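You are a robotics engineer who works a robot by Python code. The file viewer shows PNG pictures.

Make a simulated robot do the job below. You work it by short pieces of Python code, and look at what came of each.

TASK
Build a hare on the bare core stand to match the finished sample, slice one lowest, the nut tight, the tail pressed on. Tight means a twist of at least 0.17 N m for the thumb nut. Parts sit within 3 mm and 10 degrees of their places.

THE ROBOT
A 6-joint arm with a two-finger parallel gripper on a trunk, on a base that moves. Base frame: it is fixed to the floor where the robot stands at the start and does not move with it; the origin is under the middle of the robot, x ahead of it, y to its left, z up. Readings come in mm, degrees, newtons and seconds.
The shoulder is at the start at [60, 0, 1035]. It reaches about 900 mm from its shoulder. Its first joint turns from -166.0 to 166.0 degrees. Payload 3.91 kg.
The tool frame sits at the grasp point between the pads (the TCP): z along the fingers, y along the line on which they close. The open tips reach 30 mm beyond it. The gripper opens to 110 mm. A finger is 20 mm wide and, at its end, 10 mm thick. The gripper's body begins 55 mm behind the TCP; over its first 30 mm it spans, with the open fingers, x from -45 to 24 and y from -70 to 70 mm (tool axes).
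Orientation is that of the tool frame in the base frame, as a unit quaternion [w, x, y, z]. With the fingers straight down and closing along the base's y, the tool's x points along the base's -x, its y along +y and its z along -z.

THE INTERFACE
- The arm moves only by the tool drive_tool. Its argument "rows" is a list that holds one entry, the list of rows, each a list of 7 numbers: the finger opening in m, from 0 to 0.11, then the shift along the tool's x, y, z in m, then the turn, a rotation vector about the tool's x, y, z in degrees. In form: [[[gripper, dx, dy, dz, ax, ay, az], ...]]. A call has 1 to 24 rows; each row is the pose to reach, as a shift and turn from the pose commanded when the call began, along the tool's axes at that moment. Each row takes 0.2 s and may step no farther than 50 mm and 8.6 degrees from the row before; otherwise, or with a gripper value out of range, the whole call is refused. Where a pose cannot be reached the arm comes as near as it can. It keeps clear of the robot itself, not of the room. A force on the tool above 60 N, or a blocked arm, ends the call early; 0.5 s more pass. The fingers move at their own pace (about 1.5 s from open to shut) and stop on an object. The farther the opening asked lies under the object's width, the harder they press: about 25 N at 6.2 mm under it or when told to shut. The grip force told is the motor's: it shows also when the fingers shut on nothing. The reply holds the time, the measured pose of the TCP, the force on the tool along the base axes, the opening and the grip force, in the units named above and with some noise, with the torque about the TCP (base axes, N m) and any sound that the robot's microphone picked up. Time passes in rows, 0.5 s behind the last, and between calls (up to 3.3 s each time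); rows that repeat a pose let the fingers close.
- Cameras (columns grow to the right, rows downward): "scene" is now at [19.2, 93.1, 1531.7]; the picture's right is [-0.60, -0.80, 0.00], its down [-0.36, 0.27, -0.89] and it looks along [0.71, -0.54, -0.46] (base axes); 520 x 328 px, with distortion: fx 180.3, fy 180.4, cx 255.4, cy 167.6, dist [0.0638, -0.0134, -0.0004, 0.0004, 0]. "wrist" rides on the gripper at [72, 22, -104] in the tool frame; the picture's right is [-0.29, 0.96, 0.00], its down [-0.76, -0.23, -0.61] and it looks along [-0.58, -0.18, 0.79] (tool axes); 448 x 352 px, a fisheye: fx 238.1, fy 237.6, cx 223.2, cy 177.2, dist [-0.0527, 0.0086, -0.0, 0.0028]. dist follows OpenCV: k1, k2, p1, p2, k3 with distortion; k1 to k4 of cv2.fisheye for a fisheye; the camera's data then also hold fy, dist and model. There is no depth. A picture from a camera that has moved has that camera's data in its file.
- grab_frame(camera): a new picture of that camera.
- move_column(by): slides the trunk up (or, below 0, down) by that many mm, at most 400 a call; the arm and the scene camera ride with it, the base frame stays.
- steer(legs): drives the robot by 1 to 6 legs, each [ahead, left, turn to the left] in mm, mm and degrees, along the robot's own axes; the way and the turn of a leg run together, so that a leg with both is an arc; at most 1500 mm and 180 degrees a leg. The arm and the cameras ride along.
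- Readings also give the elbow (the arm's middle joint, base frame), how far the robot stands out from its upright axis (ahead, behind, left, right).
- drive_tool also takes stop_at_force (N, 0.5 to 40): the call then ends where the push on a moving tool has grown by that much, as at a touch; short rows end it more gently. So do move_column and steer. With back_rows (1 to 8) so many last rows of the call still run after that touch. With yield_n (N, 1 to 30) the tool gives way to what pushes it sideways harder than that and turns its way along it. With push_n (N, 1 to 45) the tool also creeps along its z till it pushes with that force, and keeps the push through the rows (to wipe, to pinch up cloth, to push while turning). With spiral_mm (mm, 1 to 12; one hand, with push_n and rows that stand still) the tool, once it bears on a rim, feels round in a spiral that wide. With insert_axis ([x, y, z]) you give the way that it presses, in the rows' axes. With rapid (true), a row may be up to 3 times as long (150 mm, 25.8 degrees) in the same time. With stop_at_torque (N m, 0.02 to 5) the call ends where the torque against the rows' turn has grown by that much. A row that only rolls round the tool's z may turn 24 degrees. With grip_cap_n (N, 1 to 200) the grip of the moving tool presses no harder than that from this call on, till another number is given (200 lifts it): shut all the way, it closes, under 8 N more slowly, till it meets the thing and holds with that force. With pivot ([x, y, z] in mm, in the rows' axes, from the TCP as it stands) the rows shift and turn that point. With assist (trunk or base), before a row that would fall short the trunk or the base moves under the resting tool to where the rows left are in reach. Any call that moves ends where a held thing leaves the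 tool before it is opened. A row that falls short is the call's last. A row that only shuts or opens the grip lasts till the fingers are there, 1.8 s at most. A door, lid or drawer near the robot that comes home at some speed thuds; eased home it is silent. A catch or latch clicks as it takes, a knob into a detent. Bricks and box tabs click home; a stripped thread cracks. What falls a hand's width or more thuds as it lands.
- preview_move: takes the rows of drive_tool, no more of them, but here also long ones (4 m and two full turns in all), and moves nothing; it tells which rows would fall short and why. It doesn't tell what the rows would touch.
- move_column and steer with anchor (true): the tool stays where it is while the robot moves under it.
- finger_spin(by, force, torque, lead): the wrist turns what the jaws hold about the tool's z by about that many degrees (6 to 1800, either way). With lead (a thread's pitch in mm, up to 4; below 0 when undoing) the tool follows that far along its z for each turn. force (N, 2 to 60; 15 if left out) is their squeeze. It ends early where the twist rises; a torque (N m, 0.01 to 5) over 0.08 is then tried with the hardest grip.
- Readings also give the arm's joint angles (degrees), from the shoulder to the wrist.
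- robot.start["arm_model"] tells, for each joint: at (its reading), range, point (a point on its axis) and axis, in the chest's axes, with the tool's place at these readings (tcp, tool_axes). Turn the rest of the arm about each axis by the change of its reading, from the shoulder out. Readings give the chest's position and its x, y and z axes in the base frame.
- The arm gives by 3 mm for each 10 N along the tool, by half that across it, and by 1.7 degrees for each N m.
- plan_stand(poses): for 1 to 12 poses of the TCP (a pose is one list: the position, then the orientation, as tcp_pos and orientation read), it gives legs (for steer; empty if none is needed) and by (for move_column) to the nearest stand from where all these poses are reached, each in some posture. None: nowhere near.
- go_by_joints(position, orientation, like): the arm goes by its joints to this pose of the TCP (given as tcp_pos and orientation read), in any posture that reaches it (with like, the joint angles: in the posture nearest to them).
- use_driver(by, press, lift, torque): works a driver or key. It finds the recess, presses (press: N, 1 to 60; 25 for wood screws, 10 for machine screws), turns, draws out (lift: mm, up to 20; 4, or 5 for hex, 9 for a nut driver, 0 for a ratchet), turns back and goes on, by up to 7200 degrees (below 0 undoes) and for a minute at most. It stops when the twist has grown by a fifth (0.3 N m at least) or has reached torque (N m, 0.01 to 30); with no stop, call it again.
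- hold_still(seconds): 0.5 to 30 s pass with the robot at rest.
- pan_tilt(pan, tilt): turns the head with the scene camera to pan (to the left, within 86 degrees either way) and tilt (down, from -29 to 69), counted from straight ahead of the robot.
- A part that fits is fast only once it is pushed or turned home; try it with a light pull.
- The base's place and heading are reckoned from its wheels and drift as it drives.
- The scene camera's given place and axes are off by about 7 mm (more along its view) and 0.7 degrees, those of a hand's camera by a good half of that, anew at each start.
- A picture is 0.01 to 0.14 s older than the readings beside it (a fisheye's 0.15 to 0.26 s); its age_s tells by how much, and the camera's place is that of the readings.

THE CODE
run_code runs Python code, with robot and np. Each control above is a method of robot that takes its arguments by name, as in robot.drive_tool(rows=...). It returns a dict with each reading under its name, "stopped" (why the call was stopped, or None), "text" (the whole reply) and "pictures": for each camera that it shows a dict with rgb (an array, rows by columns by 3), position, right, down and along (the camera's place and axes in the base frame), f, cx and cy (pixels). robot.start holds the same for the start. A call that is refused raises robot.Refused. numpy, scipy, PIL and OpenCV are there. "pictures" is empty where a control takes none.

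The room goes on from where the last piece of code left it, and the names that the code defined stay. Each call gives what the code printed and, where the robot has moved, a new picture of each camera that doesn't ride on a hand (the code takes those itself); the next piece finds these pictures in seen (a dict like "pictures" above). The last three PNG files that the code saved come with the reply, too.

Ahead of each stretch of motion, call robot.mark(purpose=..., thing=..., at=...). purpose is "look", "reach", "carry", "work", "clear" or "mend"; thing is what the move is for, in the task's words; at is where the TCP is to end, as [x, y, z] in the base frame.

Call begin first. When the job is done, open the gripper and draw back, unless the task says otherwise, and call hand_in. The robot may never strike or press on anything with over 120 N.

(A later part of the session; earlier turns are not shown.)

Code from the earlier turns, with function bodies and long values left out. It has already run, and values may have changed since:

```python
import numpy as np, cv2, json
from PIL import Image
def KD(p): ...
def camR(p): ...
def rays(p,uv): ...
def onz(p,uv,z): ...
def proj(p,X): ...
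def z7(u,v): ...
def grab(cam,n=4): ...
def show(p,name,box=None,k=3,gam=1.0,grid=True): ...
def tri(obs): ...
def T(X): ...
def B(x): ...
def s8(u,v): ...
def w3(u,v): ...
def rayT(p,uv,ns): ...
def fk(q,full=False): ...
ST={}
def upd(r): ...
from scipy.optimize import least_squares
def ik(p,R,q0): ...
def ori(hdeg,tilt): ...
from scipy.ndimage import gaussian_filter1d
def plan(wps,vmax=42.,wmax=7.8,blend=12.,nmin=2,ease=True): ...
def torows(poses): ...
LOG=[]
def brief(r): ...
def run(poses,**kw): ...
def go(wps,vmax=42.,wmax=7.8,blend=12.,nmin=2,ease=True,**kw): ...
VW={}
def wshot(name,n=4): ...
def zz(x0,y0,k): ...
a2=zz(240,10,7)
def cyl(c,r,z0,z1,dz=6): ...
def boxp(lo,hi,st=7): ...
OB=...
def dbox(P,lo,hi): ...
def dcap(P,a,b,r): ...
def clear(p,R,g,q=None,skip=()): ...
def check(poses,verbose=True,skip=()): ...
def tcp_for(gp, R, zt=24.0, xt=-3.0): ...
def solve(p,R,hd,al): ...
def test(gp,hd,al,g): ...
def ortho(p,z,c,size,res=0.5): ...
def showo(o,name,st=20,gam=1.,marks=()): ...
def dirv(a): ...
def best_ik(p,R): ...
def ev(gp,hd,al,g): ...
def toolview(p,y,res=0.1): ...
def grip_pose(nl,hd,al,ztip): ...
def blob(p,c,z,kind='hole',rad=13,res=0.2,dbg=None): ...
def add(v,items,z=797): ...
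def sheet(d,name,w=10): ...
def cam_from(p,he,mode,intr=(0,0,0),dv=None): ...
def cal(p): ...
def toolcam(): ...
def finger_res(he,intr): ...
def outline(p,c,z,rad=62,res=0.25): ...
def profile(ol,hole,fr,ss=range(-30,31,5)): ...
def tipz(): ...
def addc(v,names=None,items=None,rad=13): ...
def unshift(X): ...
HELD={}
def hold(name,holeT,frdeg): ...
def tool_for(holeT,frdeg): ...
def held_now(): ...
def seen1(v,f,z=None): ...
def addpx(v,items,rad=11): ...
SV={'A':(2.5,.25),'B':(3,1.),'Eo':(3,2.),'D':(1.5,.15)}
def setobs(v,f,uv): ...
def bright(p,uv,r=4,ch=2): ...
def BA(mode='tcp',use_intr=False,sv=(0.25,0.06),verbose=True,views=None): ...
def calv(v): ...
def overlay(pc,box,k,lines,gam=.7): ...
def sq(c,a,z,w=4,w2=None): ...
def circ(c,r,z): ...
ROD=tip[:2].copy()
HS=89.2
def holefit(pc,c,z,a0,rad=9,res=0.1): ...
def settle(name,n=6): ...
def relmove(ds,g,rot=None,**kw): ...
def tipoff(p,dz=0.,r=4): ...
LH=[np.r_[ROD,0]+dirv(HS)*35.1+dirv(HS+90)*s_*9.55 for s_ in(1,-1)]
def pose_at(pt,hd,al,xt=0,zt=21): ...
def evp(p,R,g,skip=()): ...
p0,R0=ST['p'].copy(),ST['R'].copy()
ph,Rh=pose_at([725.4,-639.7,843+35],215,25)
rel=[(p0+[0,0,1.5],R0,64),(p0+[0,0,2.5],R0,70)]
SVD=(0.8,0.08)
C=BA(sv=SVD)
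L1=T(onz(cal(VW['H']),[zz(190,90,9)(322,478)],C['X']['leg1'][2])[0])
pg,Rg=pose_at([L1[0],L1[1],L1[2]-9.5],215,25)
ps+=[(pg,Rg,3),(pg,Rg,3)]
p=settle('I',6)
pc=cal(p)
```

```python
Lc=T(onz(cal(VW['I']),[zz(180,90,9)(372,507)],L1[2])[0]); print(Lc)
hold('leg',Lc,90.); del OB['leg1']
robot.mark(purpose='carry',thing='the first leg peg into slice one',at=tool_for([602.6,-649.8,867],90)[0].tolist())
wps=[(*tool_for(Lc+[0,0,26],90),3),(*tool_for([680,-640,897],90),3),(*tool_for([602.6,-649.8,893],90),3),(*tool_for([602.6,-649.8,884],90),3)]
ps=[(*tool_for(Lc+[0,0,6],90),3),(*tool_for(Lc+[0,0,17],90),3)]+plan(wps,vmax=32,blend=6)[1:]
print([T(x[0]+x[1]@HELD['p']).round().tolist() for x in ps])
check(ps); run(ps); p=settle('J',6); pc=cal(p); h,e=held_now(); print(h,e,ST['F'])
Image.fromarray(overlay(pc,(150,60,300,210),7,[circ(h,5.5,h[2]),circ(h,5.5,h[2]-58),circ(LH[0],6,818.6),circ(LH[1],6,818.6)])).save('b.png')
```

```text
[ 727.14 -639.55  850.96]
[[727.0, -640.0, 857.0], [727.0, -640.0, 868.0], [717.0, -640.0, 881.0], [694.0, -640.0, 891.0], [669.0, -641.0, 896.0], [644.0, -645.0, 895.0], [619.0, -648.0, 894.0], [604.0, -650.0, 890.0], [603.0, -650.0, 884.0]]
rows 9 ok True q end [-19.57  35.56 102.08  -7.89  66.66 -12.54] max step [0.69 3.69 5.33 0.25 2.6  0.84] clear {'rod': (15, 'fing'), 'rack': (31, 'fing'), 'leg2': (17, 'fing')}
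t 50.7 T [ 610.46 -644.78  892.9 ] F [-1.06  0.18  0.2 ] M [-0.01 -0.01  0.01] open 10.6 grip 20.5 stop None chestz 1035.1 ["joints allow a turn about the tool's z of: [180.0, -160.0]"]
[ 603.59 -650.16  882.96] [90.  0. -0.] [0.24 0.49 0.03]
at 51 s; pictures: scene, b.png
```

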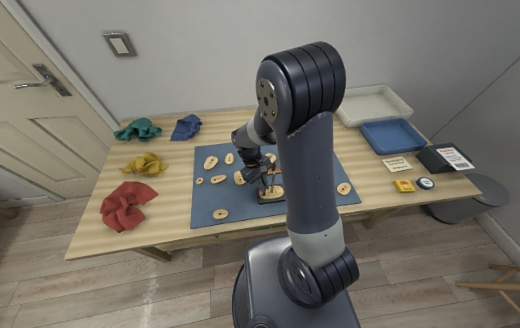

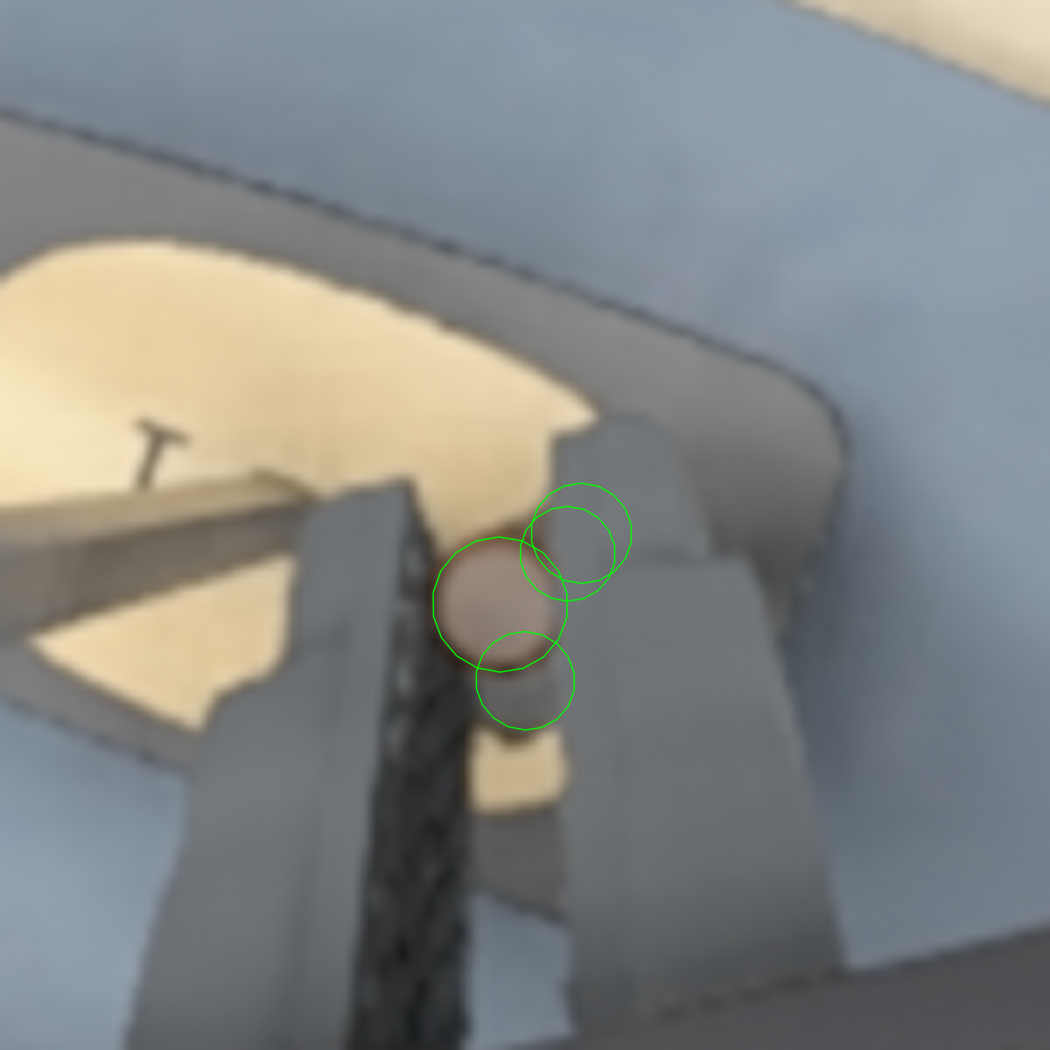

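```python
def sub_outline(pc,c,z,rad=62,res=0.25):
    ol,(im,n_,l_)=outline(pc,c,z,rad,res)
    ol=np.stack([gaussian_filter1d(ol[:,k],6,mode='wrap') for k in(0,1)],1)[::4]
    t=np.roll(ol,-1,0)-np.roll(ol,1,0); N=np.c_[t[:,1],-t[:,0]]; N/=np.linalg.norm(N,axis=1,keepdims=True)
    if ((ol-ol.mean(0))*N).sum()<0: N=-N
    d,w=edge_search(pc,ol,N,z,2.0); ol=ol+N*d[:,None]
    ol=np.stack([gaussian_filter1d(ol[:,k],1.5,mode='wrap') for k in(0,1)],1)
    return ol,N
def edge_search(pc,P,N,z,rng=3.):
    ss=np.arange(-rng-1,rng+1.01,.1); Q=P[:,None,:]+ss[None,:,None]*N[:,None,:]
    uv=proj(pc,B(np.concatenate([Q,np.full(Q.shape[:2]+(1,),z)],-1).reshape(-1,3))).reshape(len(P),len(ss),2).astype(np.float32)
    g=cv2.remap(pc['rgb'][...,0].astype(np.float32),uv[...,0],uv[...,1],cv2.INTER_CUBIC)
    d=-gaussian_filter1d(g,2,axis=1,order=1); d[:,:8]=0; d[:,-8:]=0; i=d.argmax(1); mx=d.max(1)
    w=np.clip(d-mx[:,None]*.5,0,None)*(abs(ss[None]-ss[i][:,None])<1.2)
    return (w*ss).sum(1)/np.maximum(w.sum(1),1e-9),mx
def to_local(P,o,a): d=np.array(P)[...,:2]-o[:2]; return np.stack([d@dirv(a)[:2],d@dirv(a+90)[:2]],-1)
def to_world(P,o,a): P=np.array(P); return o[:2]+P[...,0:1]*dirv(a)[:2]+P[...,1:2]*dirv(a+90)[:2]
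def fit_tpl(pc,tp,o,a,z,ok=None,rng=3.):
    x=np.array([o[0],o[1],a,0.]); P,N=tp
    for it in range(4):
        W=to_world(P,x,x[2]); Nw=to_world(N,np.zeros(2),x[2]); d,mx=edge_search(pc,W,Nw,z,rng if it<2 else 1.2)
        m=mx>np.percentile(mx,90)*.45
        if ok is not None: m&=ok(proj(pc,B(np.c_[W,np.full(len(W),z)])))
        E=(W+Nw*d[:,None])[m]
        o_=least_squares(lambda y:np.r_[((to_world(P[m],y,y[2])-E)*Nw[m]).sum(1)+y[3],y[3]*2],x,loss='cauchy',f_scale=.15); x=o_.x
    return x,E,np.median(np.abs(o_.fun))
pcB=calv('B'); z=C['z']
h1,l1,l2=[blob(pcB,C['X'][k][:2],z)[0] for k in('h1','l1','l2')]; dd=(l1+l2)/2-h1; a_=np.degrees(np.arctan2(dd[1],dd[0]))
ol,N=sub_outline(pcB,h1[:2],z); TP={1:(to_local(ol,h1,a_),to_local(N,np.zeros(2),a_))}; LL=to_local([l1,l2],h1,a_); print(LL)
aa=np.radians(np.arange(0,360,12)); cc=np.c_[np.cos(aa),np.sin(aa)]
TP1=(np.r_[TP[1][0],LL[0]+6.05*cc,LL[1]+6.05*cc],np.r_[TP[1][1],-cc,-cc])
def okJ(uv):
    u=(uv[:,0]-150)*7; v=(uv[:,1]-60)*7
    return ((v<400)&(u<585))|(u<-10)|((u<185)&(v>650))|((u>485)&(u<550)&(v>700))
pc=cal(VW['J']); x,E,rs=fit_tpl(pc,TP1,ROD,HS,818.6,okJ); print(x,rs,len(E),to_world(LL,x,x[2]))
Image.fromarray(overlay(pc,(130,60,280,210),7,[np.r_[e_,818.6] for e_ in E[::2]]+[circ(c_,6,818.6) for c_ in to_world(LL,x,x[2])])).save('b.png')
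```

```text
[[34.91  9.5 ]
 [35.11 -9.5 ]]
[ 611.69 -685.54   87.68   -0.16] 0.12507661729094452 144 [[ 603.6  -650.27]
 [ 622.6  -650.84]]
at 51 s; pictures: b.png
```

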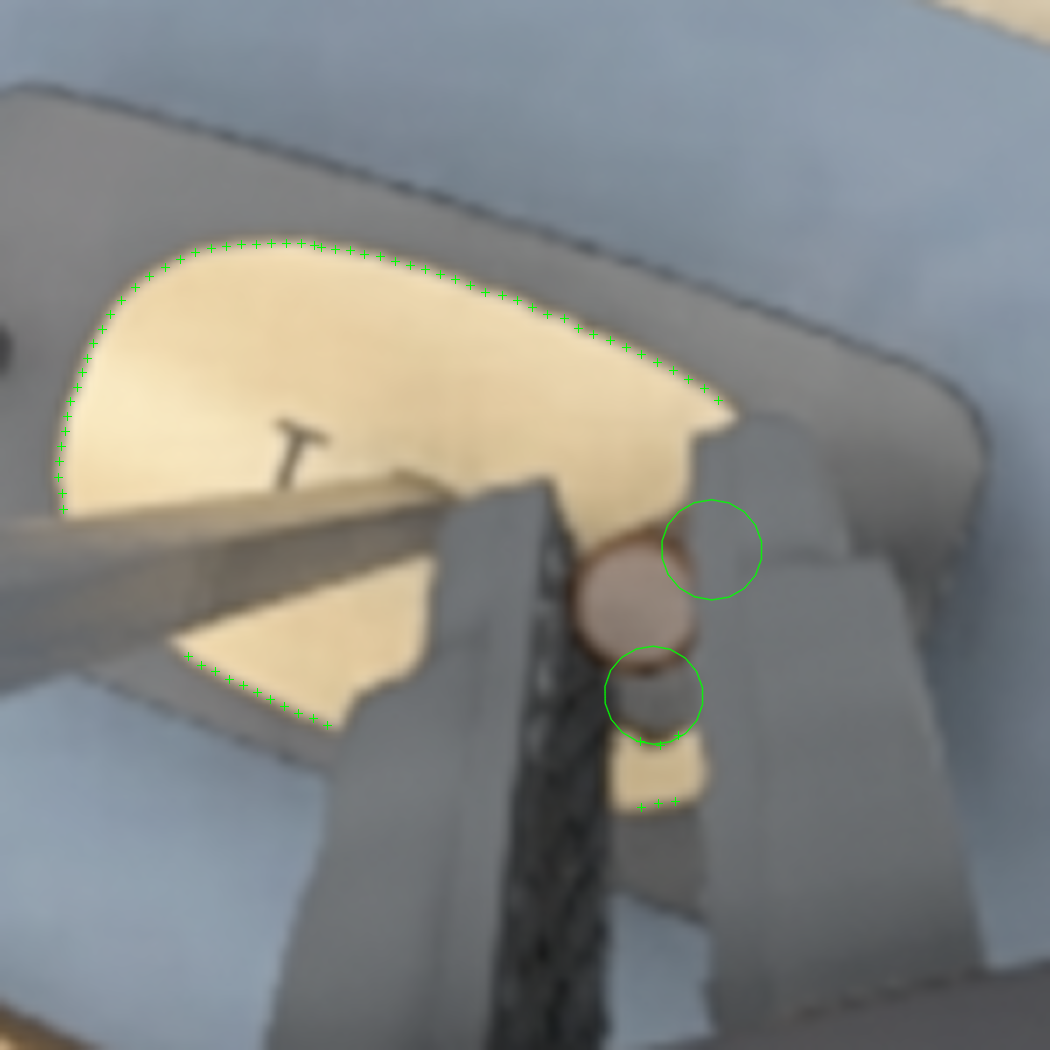

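```python
r=relmove([(0,-.1,-z) for z in(2,4,5.3,6.6,8,10,12,13.5,15,16,17,18,19)],3,stop_at_force=3)
p=settle('J2',4); pc=cal(p); h,e=held_now(); print(h,e,ST['F'])
Image.fromarray(overlay(pc,(150,60,300,210),6,[circ(h,5.5,h[2])])).save('b.png')
```

```text
t 53.1 T [ 608.59 -645.16  885.3 ] F [0.36 0.01 0.3 ] M [ 0.   -0.01 -0.01] open 10.6 grip 20.7 stop stopped in row 7: the force on the tool changed by as much as was asked; the commanded pose now lies on the row's line, as far along as the tool got chestz 1035.1 ["joints allow a turn about the tool's z of: [180.0, -160.0]", "stopped in row 7: the force on the tool changed by as much as was asked; the commanded pose now lies on the row's line, as far along as the tool got"]
[ 601.55 -650.43  875.06] [90.  0. -0.] [-0.12  0.01  0.01]
at 54 s; pictures: scene, b.png
```

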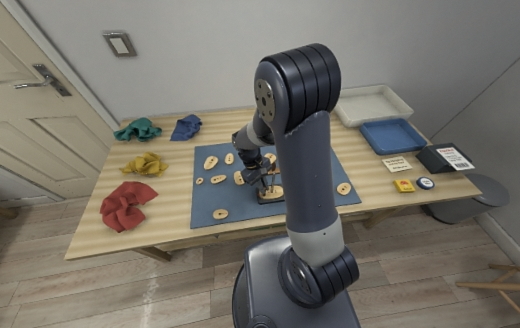

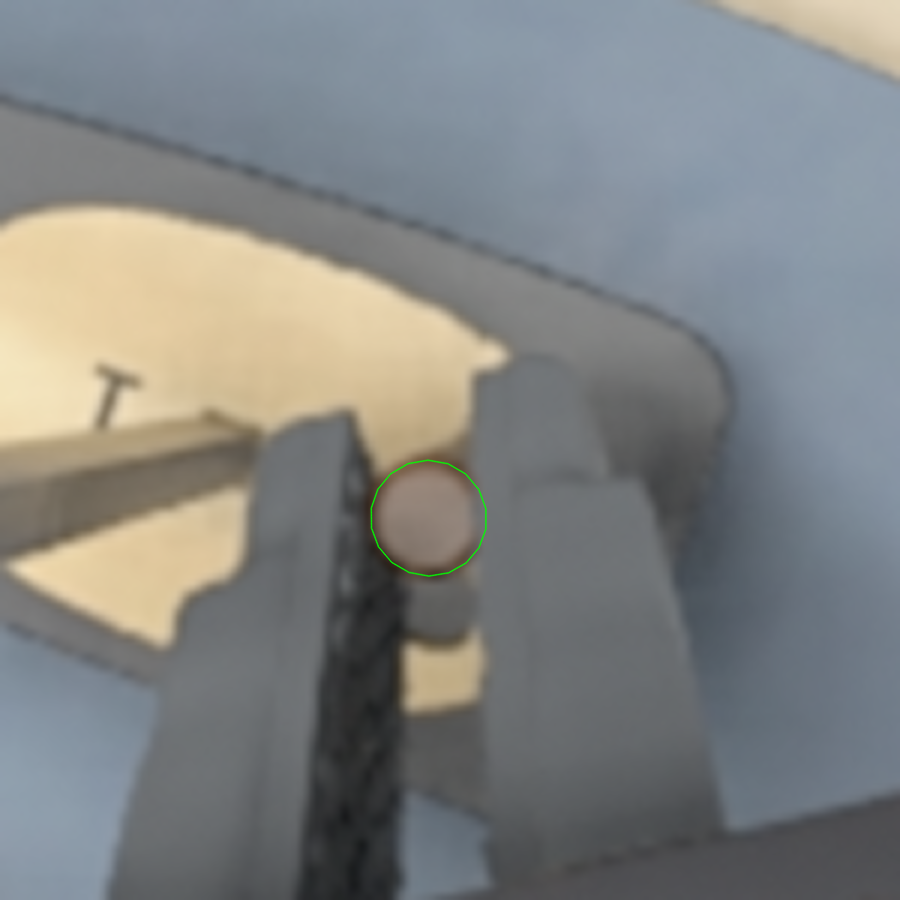

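```python
pc=cal(VW['J2']); x,E,rs=fit_tpl(pc,TP1,x,x[2],818.6,okJ); print(x,rs,len(E),to_world(LL,x,x[2]))
Image.fromarray(overlay(pc,(195,110,255,185),14,[circ(h,5.5,h[2]),circ(h,5.5,819)]+[circ(c_,6,818.6) for c_ in to_world(LL,x,x[2])],.6)).save('b.png')
Image.fromarray(np.hstack([overlay(cal(VW[v]),(205,120,245,165),14,[],.6) for v in('I','J','J2')])).save('a.png')
S=grab('scene',10); show(S,'c.png',(235,135,295,210),12,.6)
```

```text
[ 610.31 -685.68   88.42    0.01] 0.12099222250482637 148 [[ 601.78 -650.52]
 [ 620.78 -650.85]]
at 54 s; pictures: b.png, a.png, c.png
```

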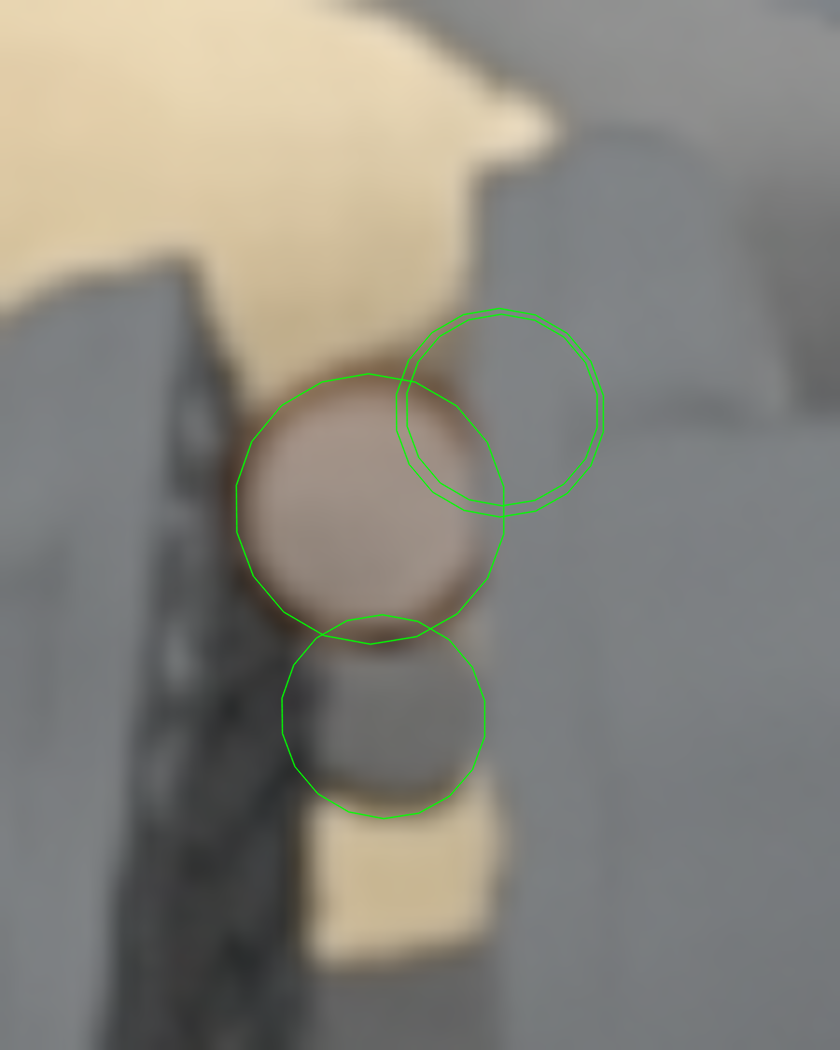

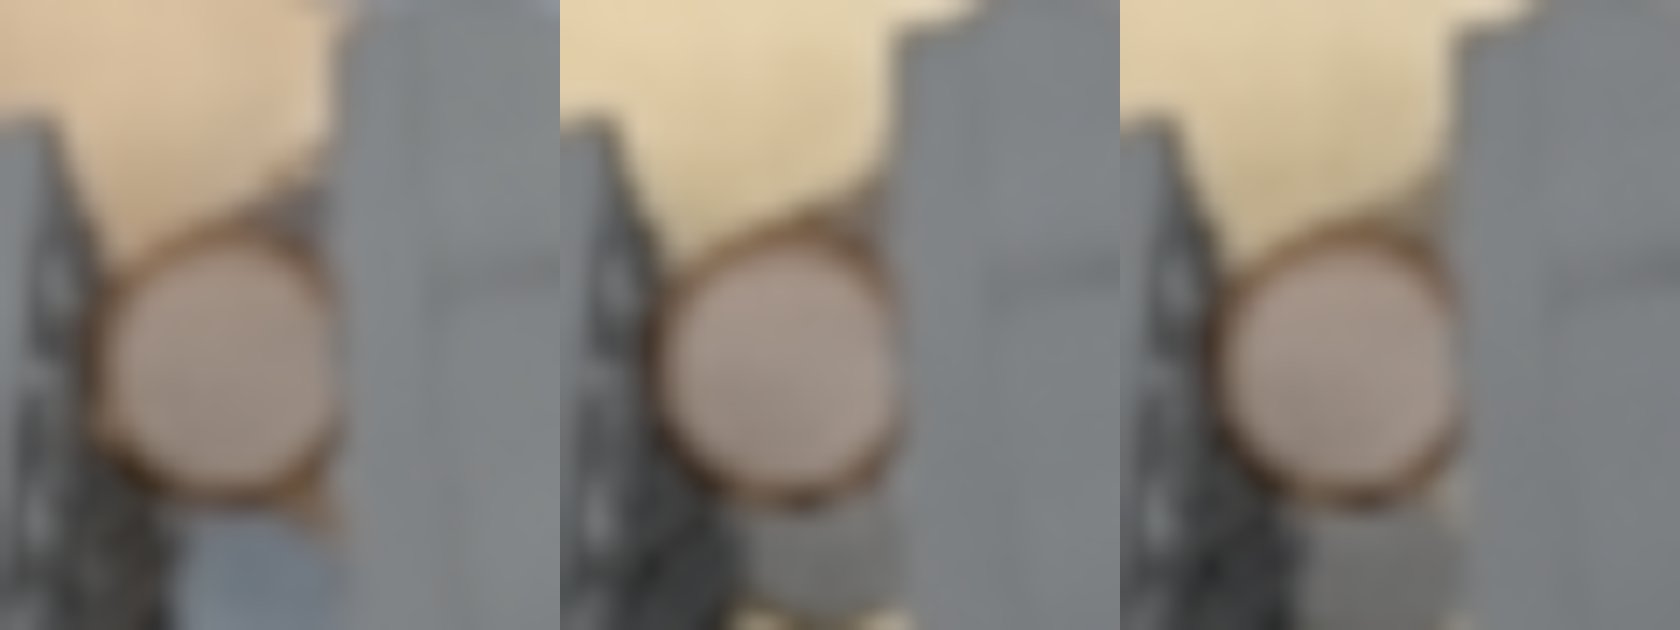

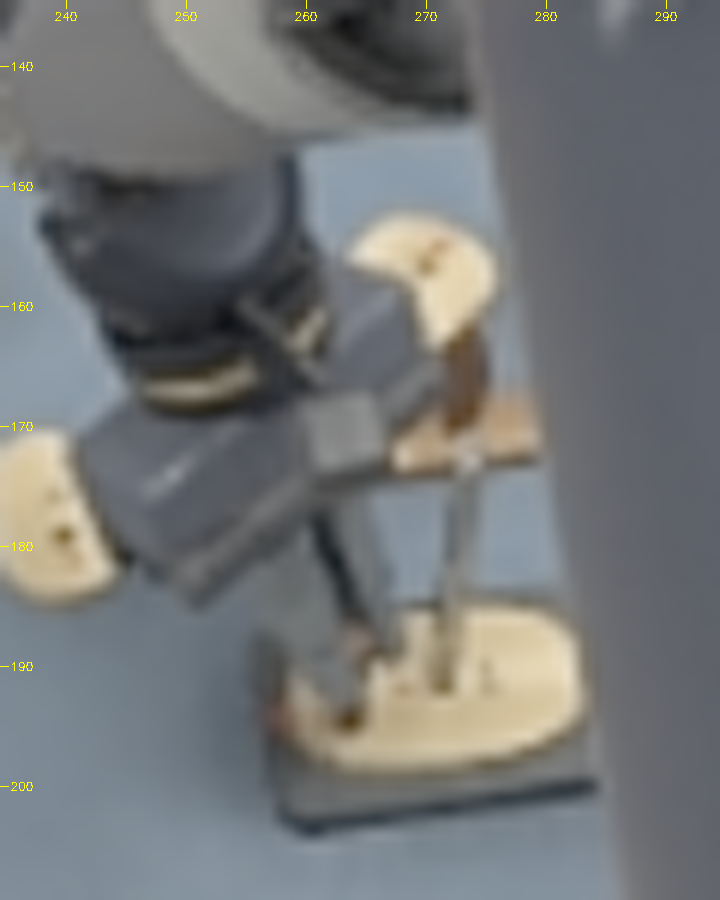

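```python
robot.mark(purpose='work',thing='the first leg peg, pressed into slice one',at=(ST['p']-[0,0,10]).tolist())
def spiral(g,mm=3,push=8,n=3):
    ax=(ST['R'].T@np.array([0,0,-1.])).tolist()
    r=robot.drive_tool(rows=[[[g/1000,0,0,0,0,0,0]]*n],push_n=push,spiral_mm=mm,insert_axis=ax); upd(r); LOG.append(r['text']); brief(r); return r
r=spiral(3)
p=settle('J3',4); pc=cal(p); h,e=held_now(); print(h,e,ST['F'])
x,E,rs=fit_tpl(pc,TP1,x,x[2],818.6,okJ); print(x,rs,len(E),to_world(LL,x,x[2]))
Image.fromarray(overlay(pc,(195,110,255,185),10,[circ(h,5.5,h[2])]+[circ(c_,6,818.6) for c_ in to_world(LL,x,x[2])],.6)).save('b.png')
```

```text
t 71.6 T [ 609.25 -647.32  873.8 ] F [1.36 5.85 7.2 ] M [ 0.28 -0.03 -0.06] open 10.7 grip 20.7 stop None chestz 1035.2 ['mean force: [0.21, -0.12, 7.21]', "joints allow a turn about the tool's z of: [180.0, -160.0]", 'the tool went since the first touch: [1.5, -1.5, -1.7]']
[ 601.88 -652.69  863.39] [88.96 -0.34  0.39] [0.88 6.24 7.21]
[ 610.97 -686.35   89.33   -0.19] 0.14539793135248807 150 [[ 601.88 -651.33]
 [ 620.88 -651.35]]
at 72 s; pictures: scene, b.png
```

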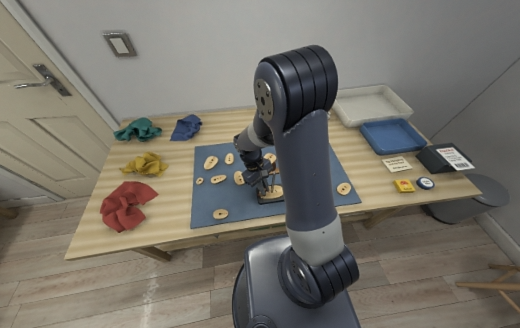

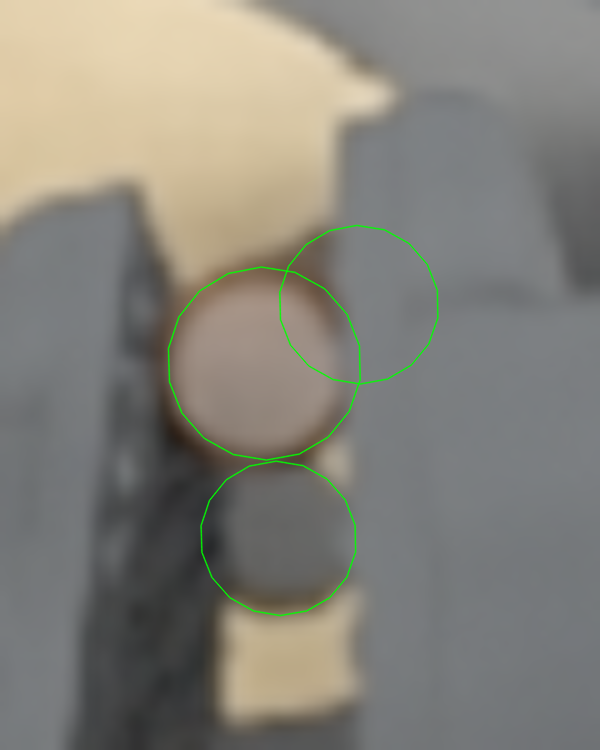

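```python
OB['legA']=cyl((602,-650.3),5.8,819,865,4)
L2=C['X']['leg2']
for hd in(235,250): print(evp(*pose_at(L2-[0,0,9.5],hd,25,2),24))
for hd in (180,190): print(evp(*pose_at([621,-650.5,855],hd,25,2),20))
p0,R0=ST['p'].copy(),ST['R'].copy()
robot.mark(purpose='clear',thing='the first leg peg',at=(p0+B([10,5,35])).tolist())
ph,Rh=pose_at(L2+[0,0,22],245,25,2)
p1=p0+B([0,1.3,1.5])
ps=[(p1,R0,14),(p1,R0,21)]+plan([(p1+B([4,3,28]),R0,22),(ph+B([-30,12,8]),ori(238,25),26),(ph,Rh,26)],vmax=32,blend=8)
ps[2]=(p1+B([1,1,9]),R0,22)
check(ps)
if min(v[0] for k,v in ST['mn'].items() if k not in('table','legA'))>8:
    robot.mark(purpose='reach',thing='the second leg peg',at=pose_at(L2-[0,0,9.5],245,25,2)[0].tolist())
    run(ps); p=settle('K',6); show(p,'a.png',(0,0,448,260),3)
    Image.fromarray(overlay(cal(p),(190,90,290,200),9,[circ(L2,5.8,L2[2]),circ(L2,5.8,804)])).save('b.png')
```

```text
(array([-15.,  50.,  82., -17.,  68., -32.]), {'rack': (9, 'fing'), 'leg2': (6, 'fing')})
(array([-17.,  48.,  87., -23.,  63., -41.]), {'rack': (13, 'fing'), 'leg2': (6, 'fing')})
(array([-10.,  41.,  98.,   4.,  66.,   6.]), {'rod': (10, 'fing'), 'legA': (7, 'fing')})
(array([-13.,  41.,  97.,   1.,  67.,   1.]), {'rod': (9, 'fing'), 'rack': (28, 'body'), 'legA': (4, 'fing')})
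rows 10 ok True q end [-16.66  44.88  84.73 -20.33  68.31 -39.46] max step [0.78 1.92 3.3  2.6  3.37 5.28] clear {'rod': (8, 'fing'), 'rack': (11, 'fing'), 'leg2': (10, 'fing'), 'legA': (1, 'fing')}
at 72 s; pictures: none, as the robot has not moved
```

```python
robot.mark(purpose='reach',thing='the second leg peg',at=pose_at(L2-[0,0,9.5],245,25,2)[0].tolist())
run(ps); p=settle('K',6); show(p,'a.png',(0,0,448,260),3)
Image.fromarray(overlay(cal(p),(190,90,290,200),9,[circ(L2,5.8,L2[2]),circ(L2,5.8,804)])).save('b.png')
```

```text
t 74.6 T [ 728.21 -669.67  888.8 ] F [ 0.25 -0.74 -0.7 ] M [ 0.01  0.01 -0.04] open 25.7 grip 0.1 stop None chestz 1035.1 ["joints allow a turn about the tool's z of: [210.0, -130.0]"]
at 75 s; pictures: scene, a.png, b.png
```

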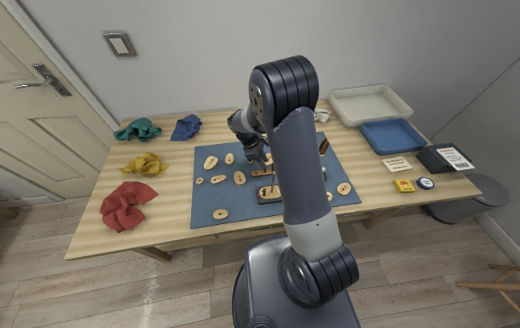

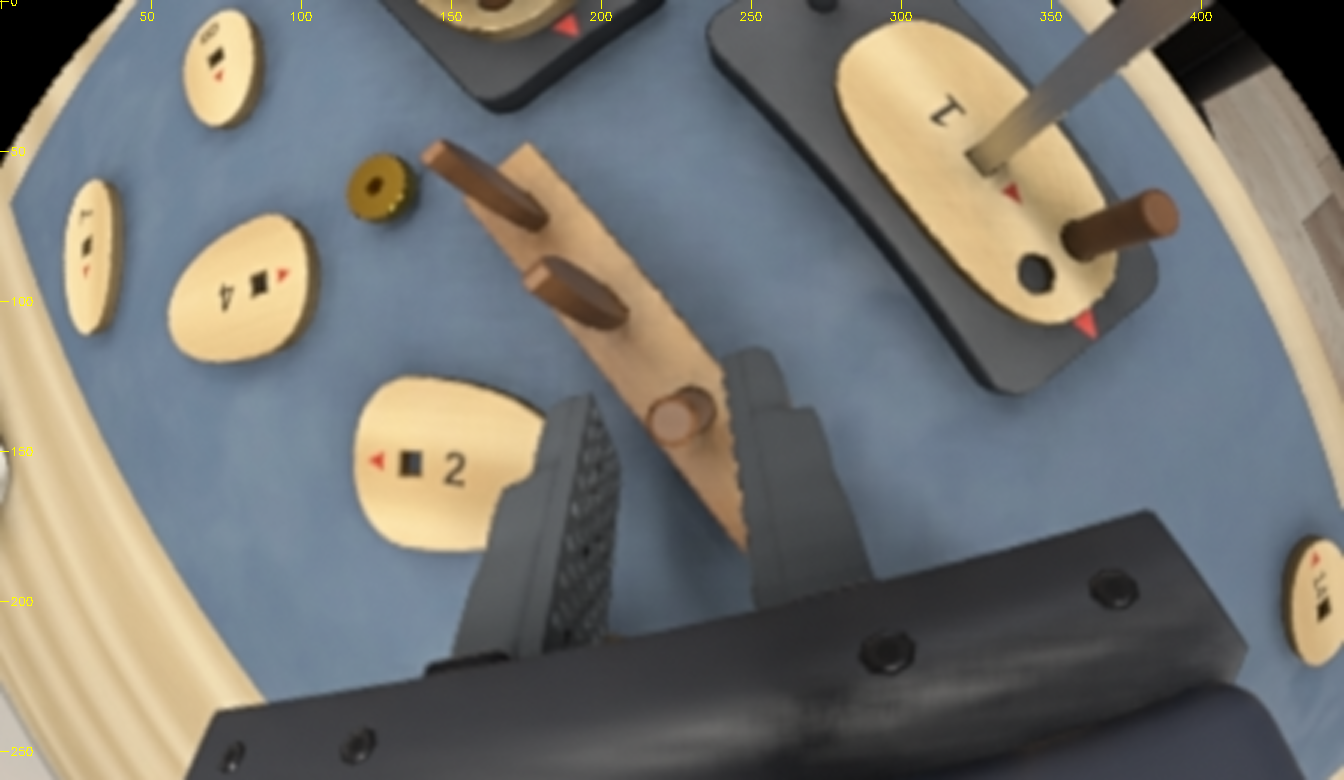

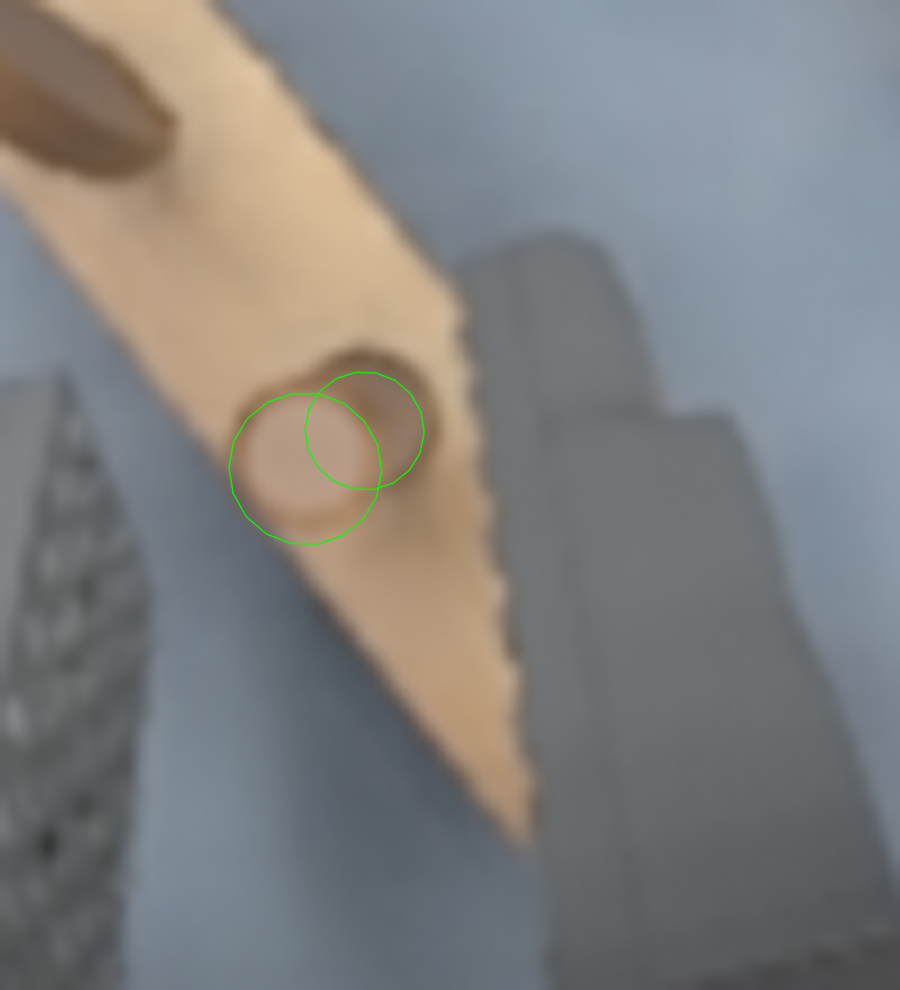

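```python
sheet(addc('K',['h2','a2','h4','a4','h8','a8','h7','aS'],rad=11),'a.png')
pc=cal(VW['K']); print('legA',rayT(pc,w3(1160,213),[600,602,604]))
L2k=T(onz(pc,[zz(190,90,9)(308,455)],L2[2])[0]); print(L2k)
pg,Rg=pose_at(L2k-[0,0,9.5],245,25,2)
ps=plan([(pg,Rg,23)],vmax=14); ps+=[(pg,Rg,3),(pg,Rg,3)]
r=run(ps); p=settle('L',6); pc=cal(p)
Image.fromarray(overlay(pc,(195,110,255,185),14,[circ(L2k,5.8,L2k[2]),circ(L2k,5.8,804)],.6)).save('b.png'); print(ST['F'])
```

```text
legA [[ 600.   -650.92  864.72]
 [ 602.   -651.43  867.58]
 [ 604.   -651.93  870.44]]
[ 724.99 -679.97  850.81]
t 77.2 T [ 731.54 -669.01  858.6 ] F [0.25 0.79 0.3 ] M [-0.02  0.07 -0.04] open 10.7 grip 17.9 stop None chestz 1035.1 ['mean force: [-0.21, 0.06, -0.04]', "joints allow a turn about the tool's z of: [210.0, -130.0]"]
[-0.6   0.37 -0.38]
at 78 s; pictures: scene, a.png, b.png
```

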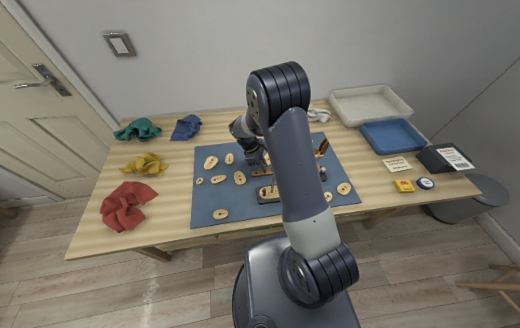

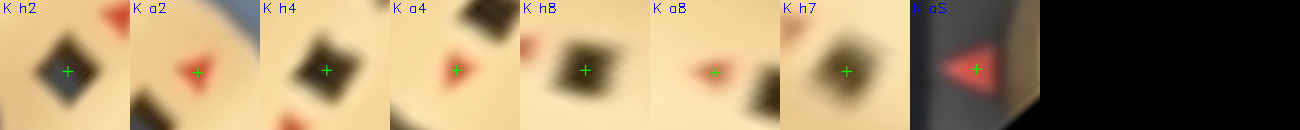

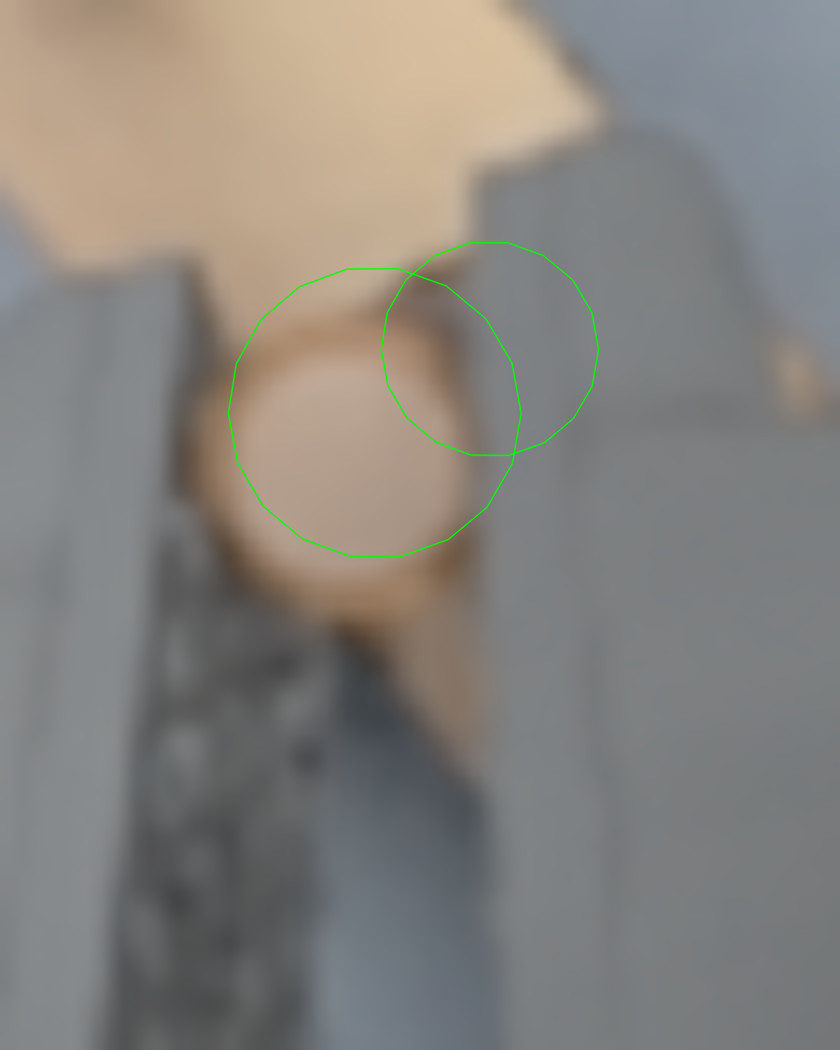

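```python
sheet(addc('L',['h2','a2','h4','a4','h8','a8','h7'],rad=11)+addc('I',['h2','a2','h4','a4','h8','h5','a5','h14','a14'],rad=11),'a.png')
setobs('K','leg2',zz(190,90,9)(308,455))
C=BA(sv=SVD); print(toolcam()['position'],{k:(C['X'][k],C['sd'][k]) for k in('tip','aP','leg1','leg2')})
print(T(onz(calv('L'),[zz(195,110,14)(345,468)],C['X']['leg2'][2])[0]),T(onz(calv('I'),[zz(180,90,9)(372,507)],C['X']['leg1'][2])[0]))
tc=toolcam()
for uv in (zz(195,110,14)(345,468),zz(195,110,14)(368,505)):
    d=rays(tc,[uv])[0]; print(tc['position']-d*tc['position'][1]/d[1])
Image.fromarray(overlay(calv('L'),(195,110,255,185),14,[circ(C['X']['leg2'],5.8,C['X']['leg2'][2]),circ(C['X']['leg2'],6.7,804)],.6)).save('b.png')
```

```text
tcp cost 41.6 he [ 0.41  3.95  5.49 -0.14 -0.08  0.16] sd [0.42 0.43 1.96 0.08 0.06 0.15] intr [0. 0. 0.] base [-0.53 -0.62  0.03] plane 800.2227221074392 [-0.57  1.81] 2.142091267436788
   A 28 rms 0.10 [-0.79 -0.67 -1.21] [-0.05 -0.16 -0.03]
   B 13 rms 0.09 [0.16 1.   0.1 ] [-0.16 -0.18 -0.16]
   C 8 rms 0.05 [-0.08  0.01  0.25] [ 0.    0.   -0.06]
   D 7 rms 0.06 [ 0.18 -0.3  -0.18] [ 0.03 -0.02  0.01]
   E 14 rms 0.11 [0.52 0.42 0.5 ] [-0.01  0.03 -0.02]
   Eo 15 rms 0.07 [1.71 4.49 0.53] [ 0.04 -0.   -1.91]
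   F 14 rms 0.08 [ 0.24 -1.32 -0.7 ] [-0.02 -0.   -0.09]
   F4 5 rms 0.07 [-0.47  0.12 -0.36] [-0.03  0.    0.01]
   G1 5 rms 0.06 [-0.19  0.02 -0.2 ] [-0.01  0.01  0.14]
   H 14 rms 0.05 [-0.26  0.13 -0.05] [-0.01 -0.04  0.06]
   I 9 rms 0.07 [-0.34  0.14 -0.24] [ 0.02 -0.01 -0.02]
   K 9 rms 0.04 [0.79 0.55 0.31] [ 0.01 -0.01 -0.01]
   L 7 rms 0.04 [-0.38 -0.49  0.16] [-0.03 -0.02  0.02]
   W1 6 rms 0.13 [0.16 0.17 0.43] [ 0.02 -0.02 -0.01]
[  67.68   20.53 -103.05] {'tip': (array([ 610.92, -685.04,  971.76]), array([0.59, 0.56, 2.02])), 'aP': (array([ 611.67, -628.67,  808.75]), array([0.51, 0.42, 2.23])), 'leg1': (array([ 726.55, -639.32,  851.07]), array([0.52, 0.45, 2.16])), 'leg2': (array([ 725.85, -679.41,  850.82]), array([0.57, 0.48, 2.07]))}
[ 726.97 -679.6   850.82] [ 726.75 -639.38  851.07]
[7.69 0.   9.55]
[ 4.75  0.   11.54]
at 78 s; pictures: a.png, b.png
```

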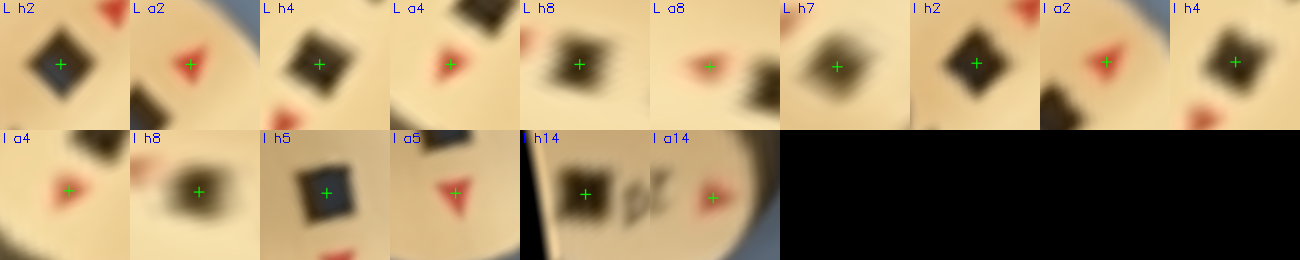

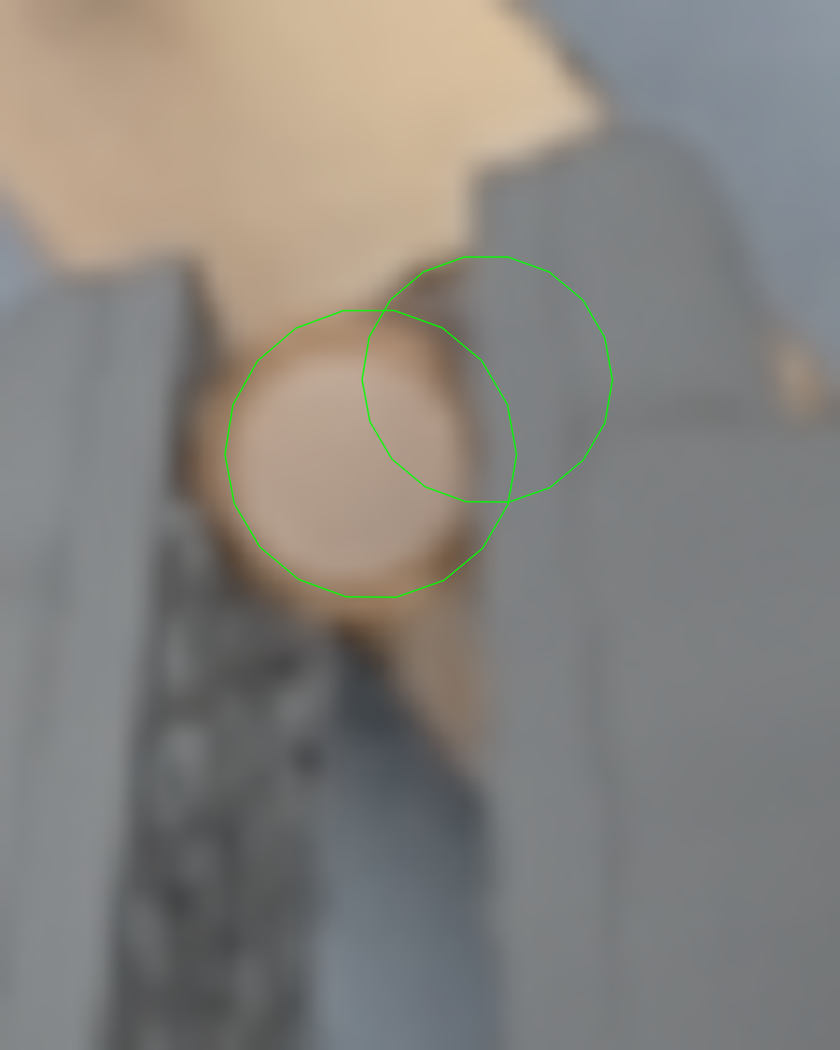

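```python
Lc=T(onz(cal(VW['L']),[zz(195,110,14)(345,468)],850.7)[0]); hold('leg',Lc,245.); del OB['leg2']
robot.mark(purpose='carry',thing='the second leg peg into slice one',at=tool_for([621,-650.6,864],182)[0].tolist())
wps=[(*tool_for(Lc+[0,0,26],243),3),(*tool_for([680,-655,897],212),3),(*tool_for([622,-650.6,891],182),3),(*tool_for([621,-650.6,880],182),3)]
ps=[(*tool_for(Lc+[0,0,6],245),3),(*tool_for(Lc+[0,0,17],245),3)]+plan(wps,vmax=32,blend=6)[1:]
print([T(x[0]+x[1]@HELD['p']).round().tolist() for x in ps])
check(ps); run(ps); p=settle('M',6); pc=cal(p); h,e=held_now(); print(h,e,ST['F'])
Image.fromarray(overlay(pc,(130,50,290,210),6,[circ(h,5.8,h[2]),circ(LH[1],6,818.6)])).save('b.png')
```

```text
[[727.0, -679.0, 857.0], [727.0, -679.0, 868.0], [720.0, -676.0, 880.0], [709.0, -670.0, 884.0], [698.0, -664.0, 889.0], [687.0, -659.0, 894.0], [674.0, -655.0, 896.0], [659.0, -654.0, 895.0], [645.0, -652.0, 893.0], [631.0, -651.0, 892.0], [622.0, -651.0, 888.0], [621.0, -651.0, 880.0]]
rows 12 ok True q end [-11.02  38.92  97.3    3.42  68.69   5.39] max step [1.18 1.31 2.88 2.92 3.21 5.56] clear {'rod': (16, 'fing'), 'rack': (13, 'fing'), 'legA': (3, 'fing')}
t 80.5 T [ 632.13 -651.72  889.7 ] F [0.72 0.03 0.1 ] M [ 0.01 -0.01 -0.01] open 10.7 grip 17.8 stop None chestz 1035.1 ["joints allow a turn about the tool's z of: [160.0, -170.0]"]
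[ 621.33 -652.44  881.87] [-177.81   -0.17    0.05] [0.21 0.04 0.  ]
at 81 s; pictures: scene, b.png
```

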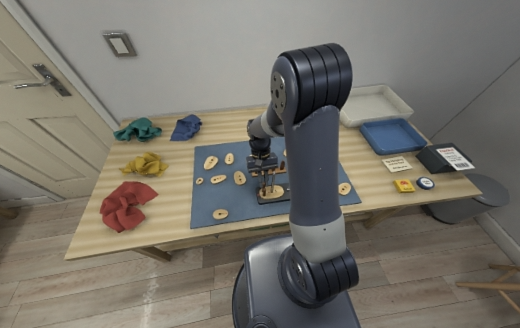

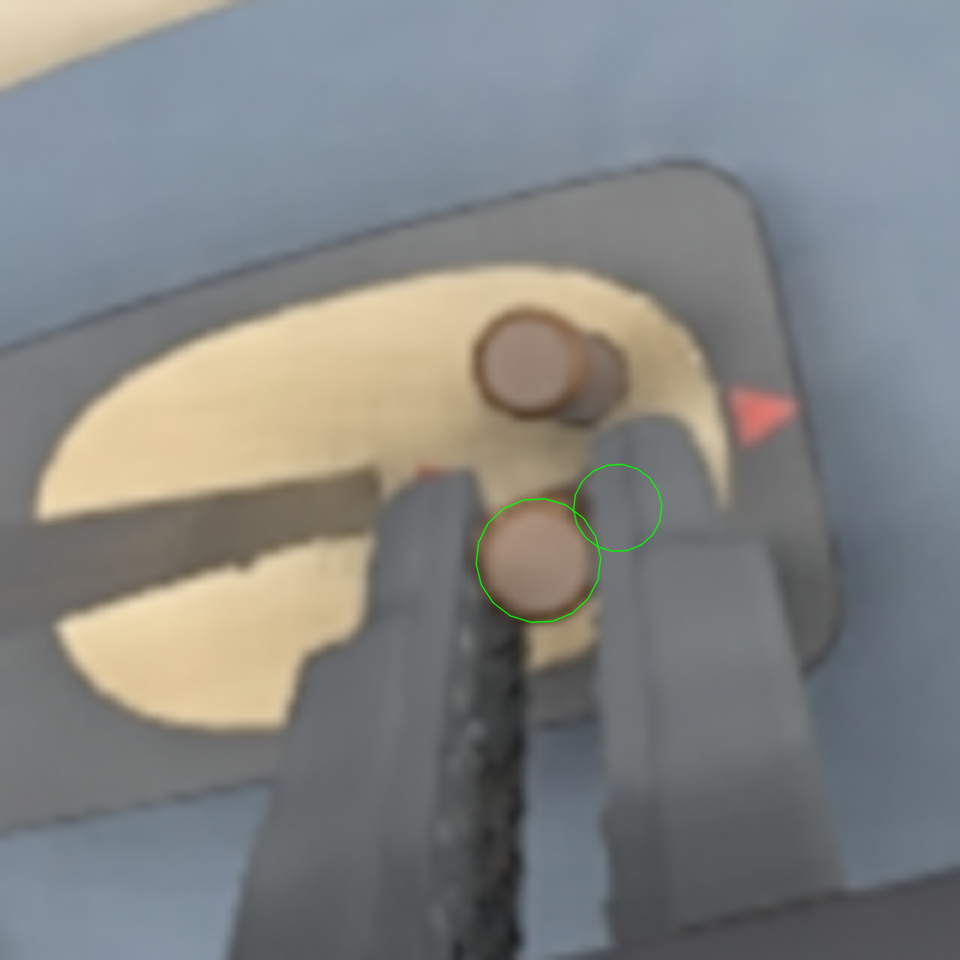

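```python
def okM(uv):
    u=(uv[:,0]-130)*6; v=(uv[:,1]-50)*6
    return ((v<490)&~((u>460)&(u<700)&(v>300)))|((u<270)&(v>640))|((u>540)&(u<585)&(v>640))
pc=cal(VW['M']); x,E,rs=fit_tpl(pc,TP1,x,x[2],818.6,okM); Hs=to_world(LL,x,x[2]); print(x,rs,len(E),Hs)
top=T(onz(pc,[zz(130,50,6)(539,559)],h[2])[0]); print(top)
d=Hs[1]-top[:2]; print(d)
assert np.linalg.norm(d)<3
r=relmove([(*d,-z) for z in(1.5,4,6,7.3,8.6,10,12,14,15.5,17,18,19,20)],3,stop_at_force=7)
p=settle('M2',4); pc=cal(p); h,e=held_now(); print(h,e,ST['F'])
Image.fromarray(overlay(pc,(170,80,270,180),9,[circ(h,5.8,h[2])])).save('b.png')
```

```text
[ 611.21 -686.15   89.36    0.26] 0.14823623018773574 149 [[ 602.1  -651.13]
 [ 621.1  -651.14]]
[ 621.25 -652.29  881.87]
[-0.15  1.14]
t 83.9 T [ 631.59 -650.69  873.5 ] F [-0.17  0.69  1.8 ] M [ 0.06  0.04 -0.02] open 10.7 grip 17.9 stop stopped in row 12: the force on the tool changed by as much as was asked; the commanded pose now lies on the row's line, as far along as the tool got chestz 1035.1 ["joints allow a turn about the tool's z of: [160.0, -170.0]", "stopped in row 12: the force on the tool changed by as much as was asked; the commanded pose now lies on the row's line, as far along as the tool got"]
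[ 620.72 -651.51  865.6 ] [-177.76   -0.01   -0.03] [-0.58  0.54  2.32]
at 84 s; pictures: scene, b.png
```

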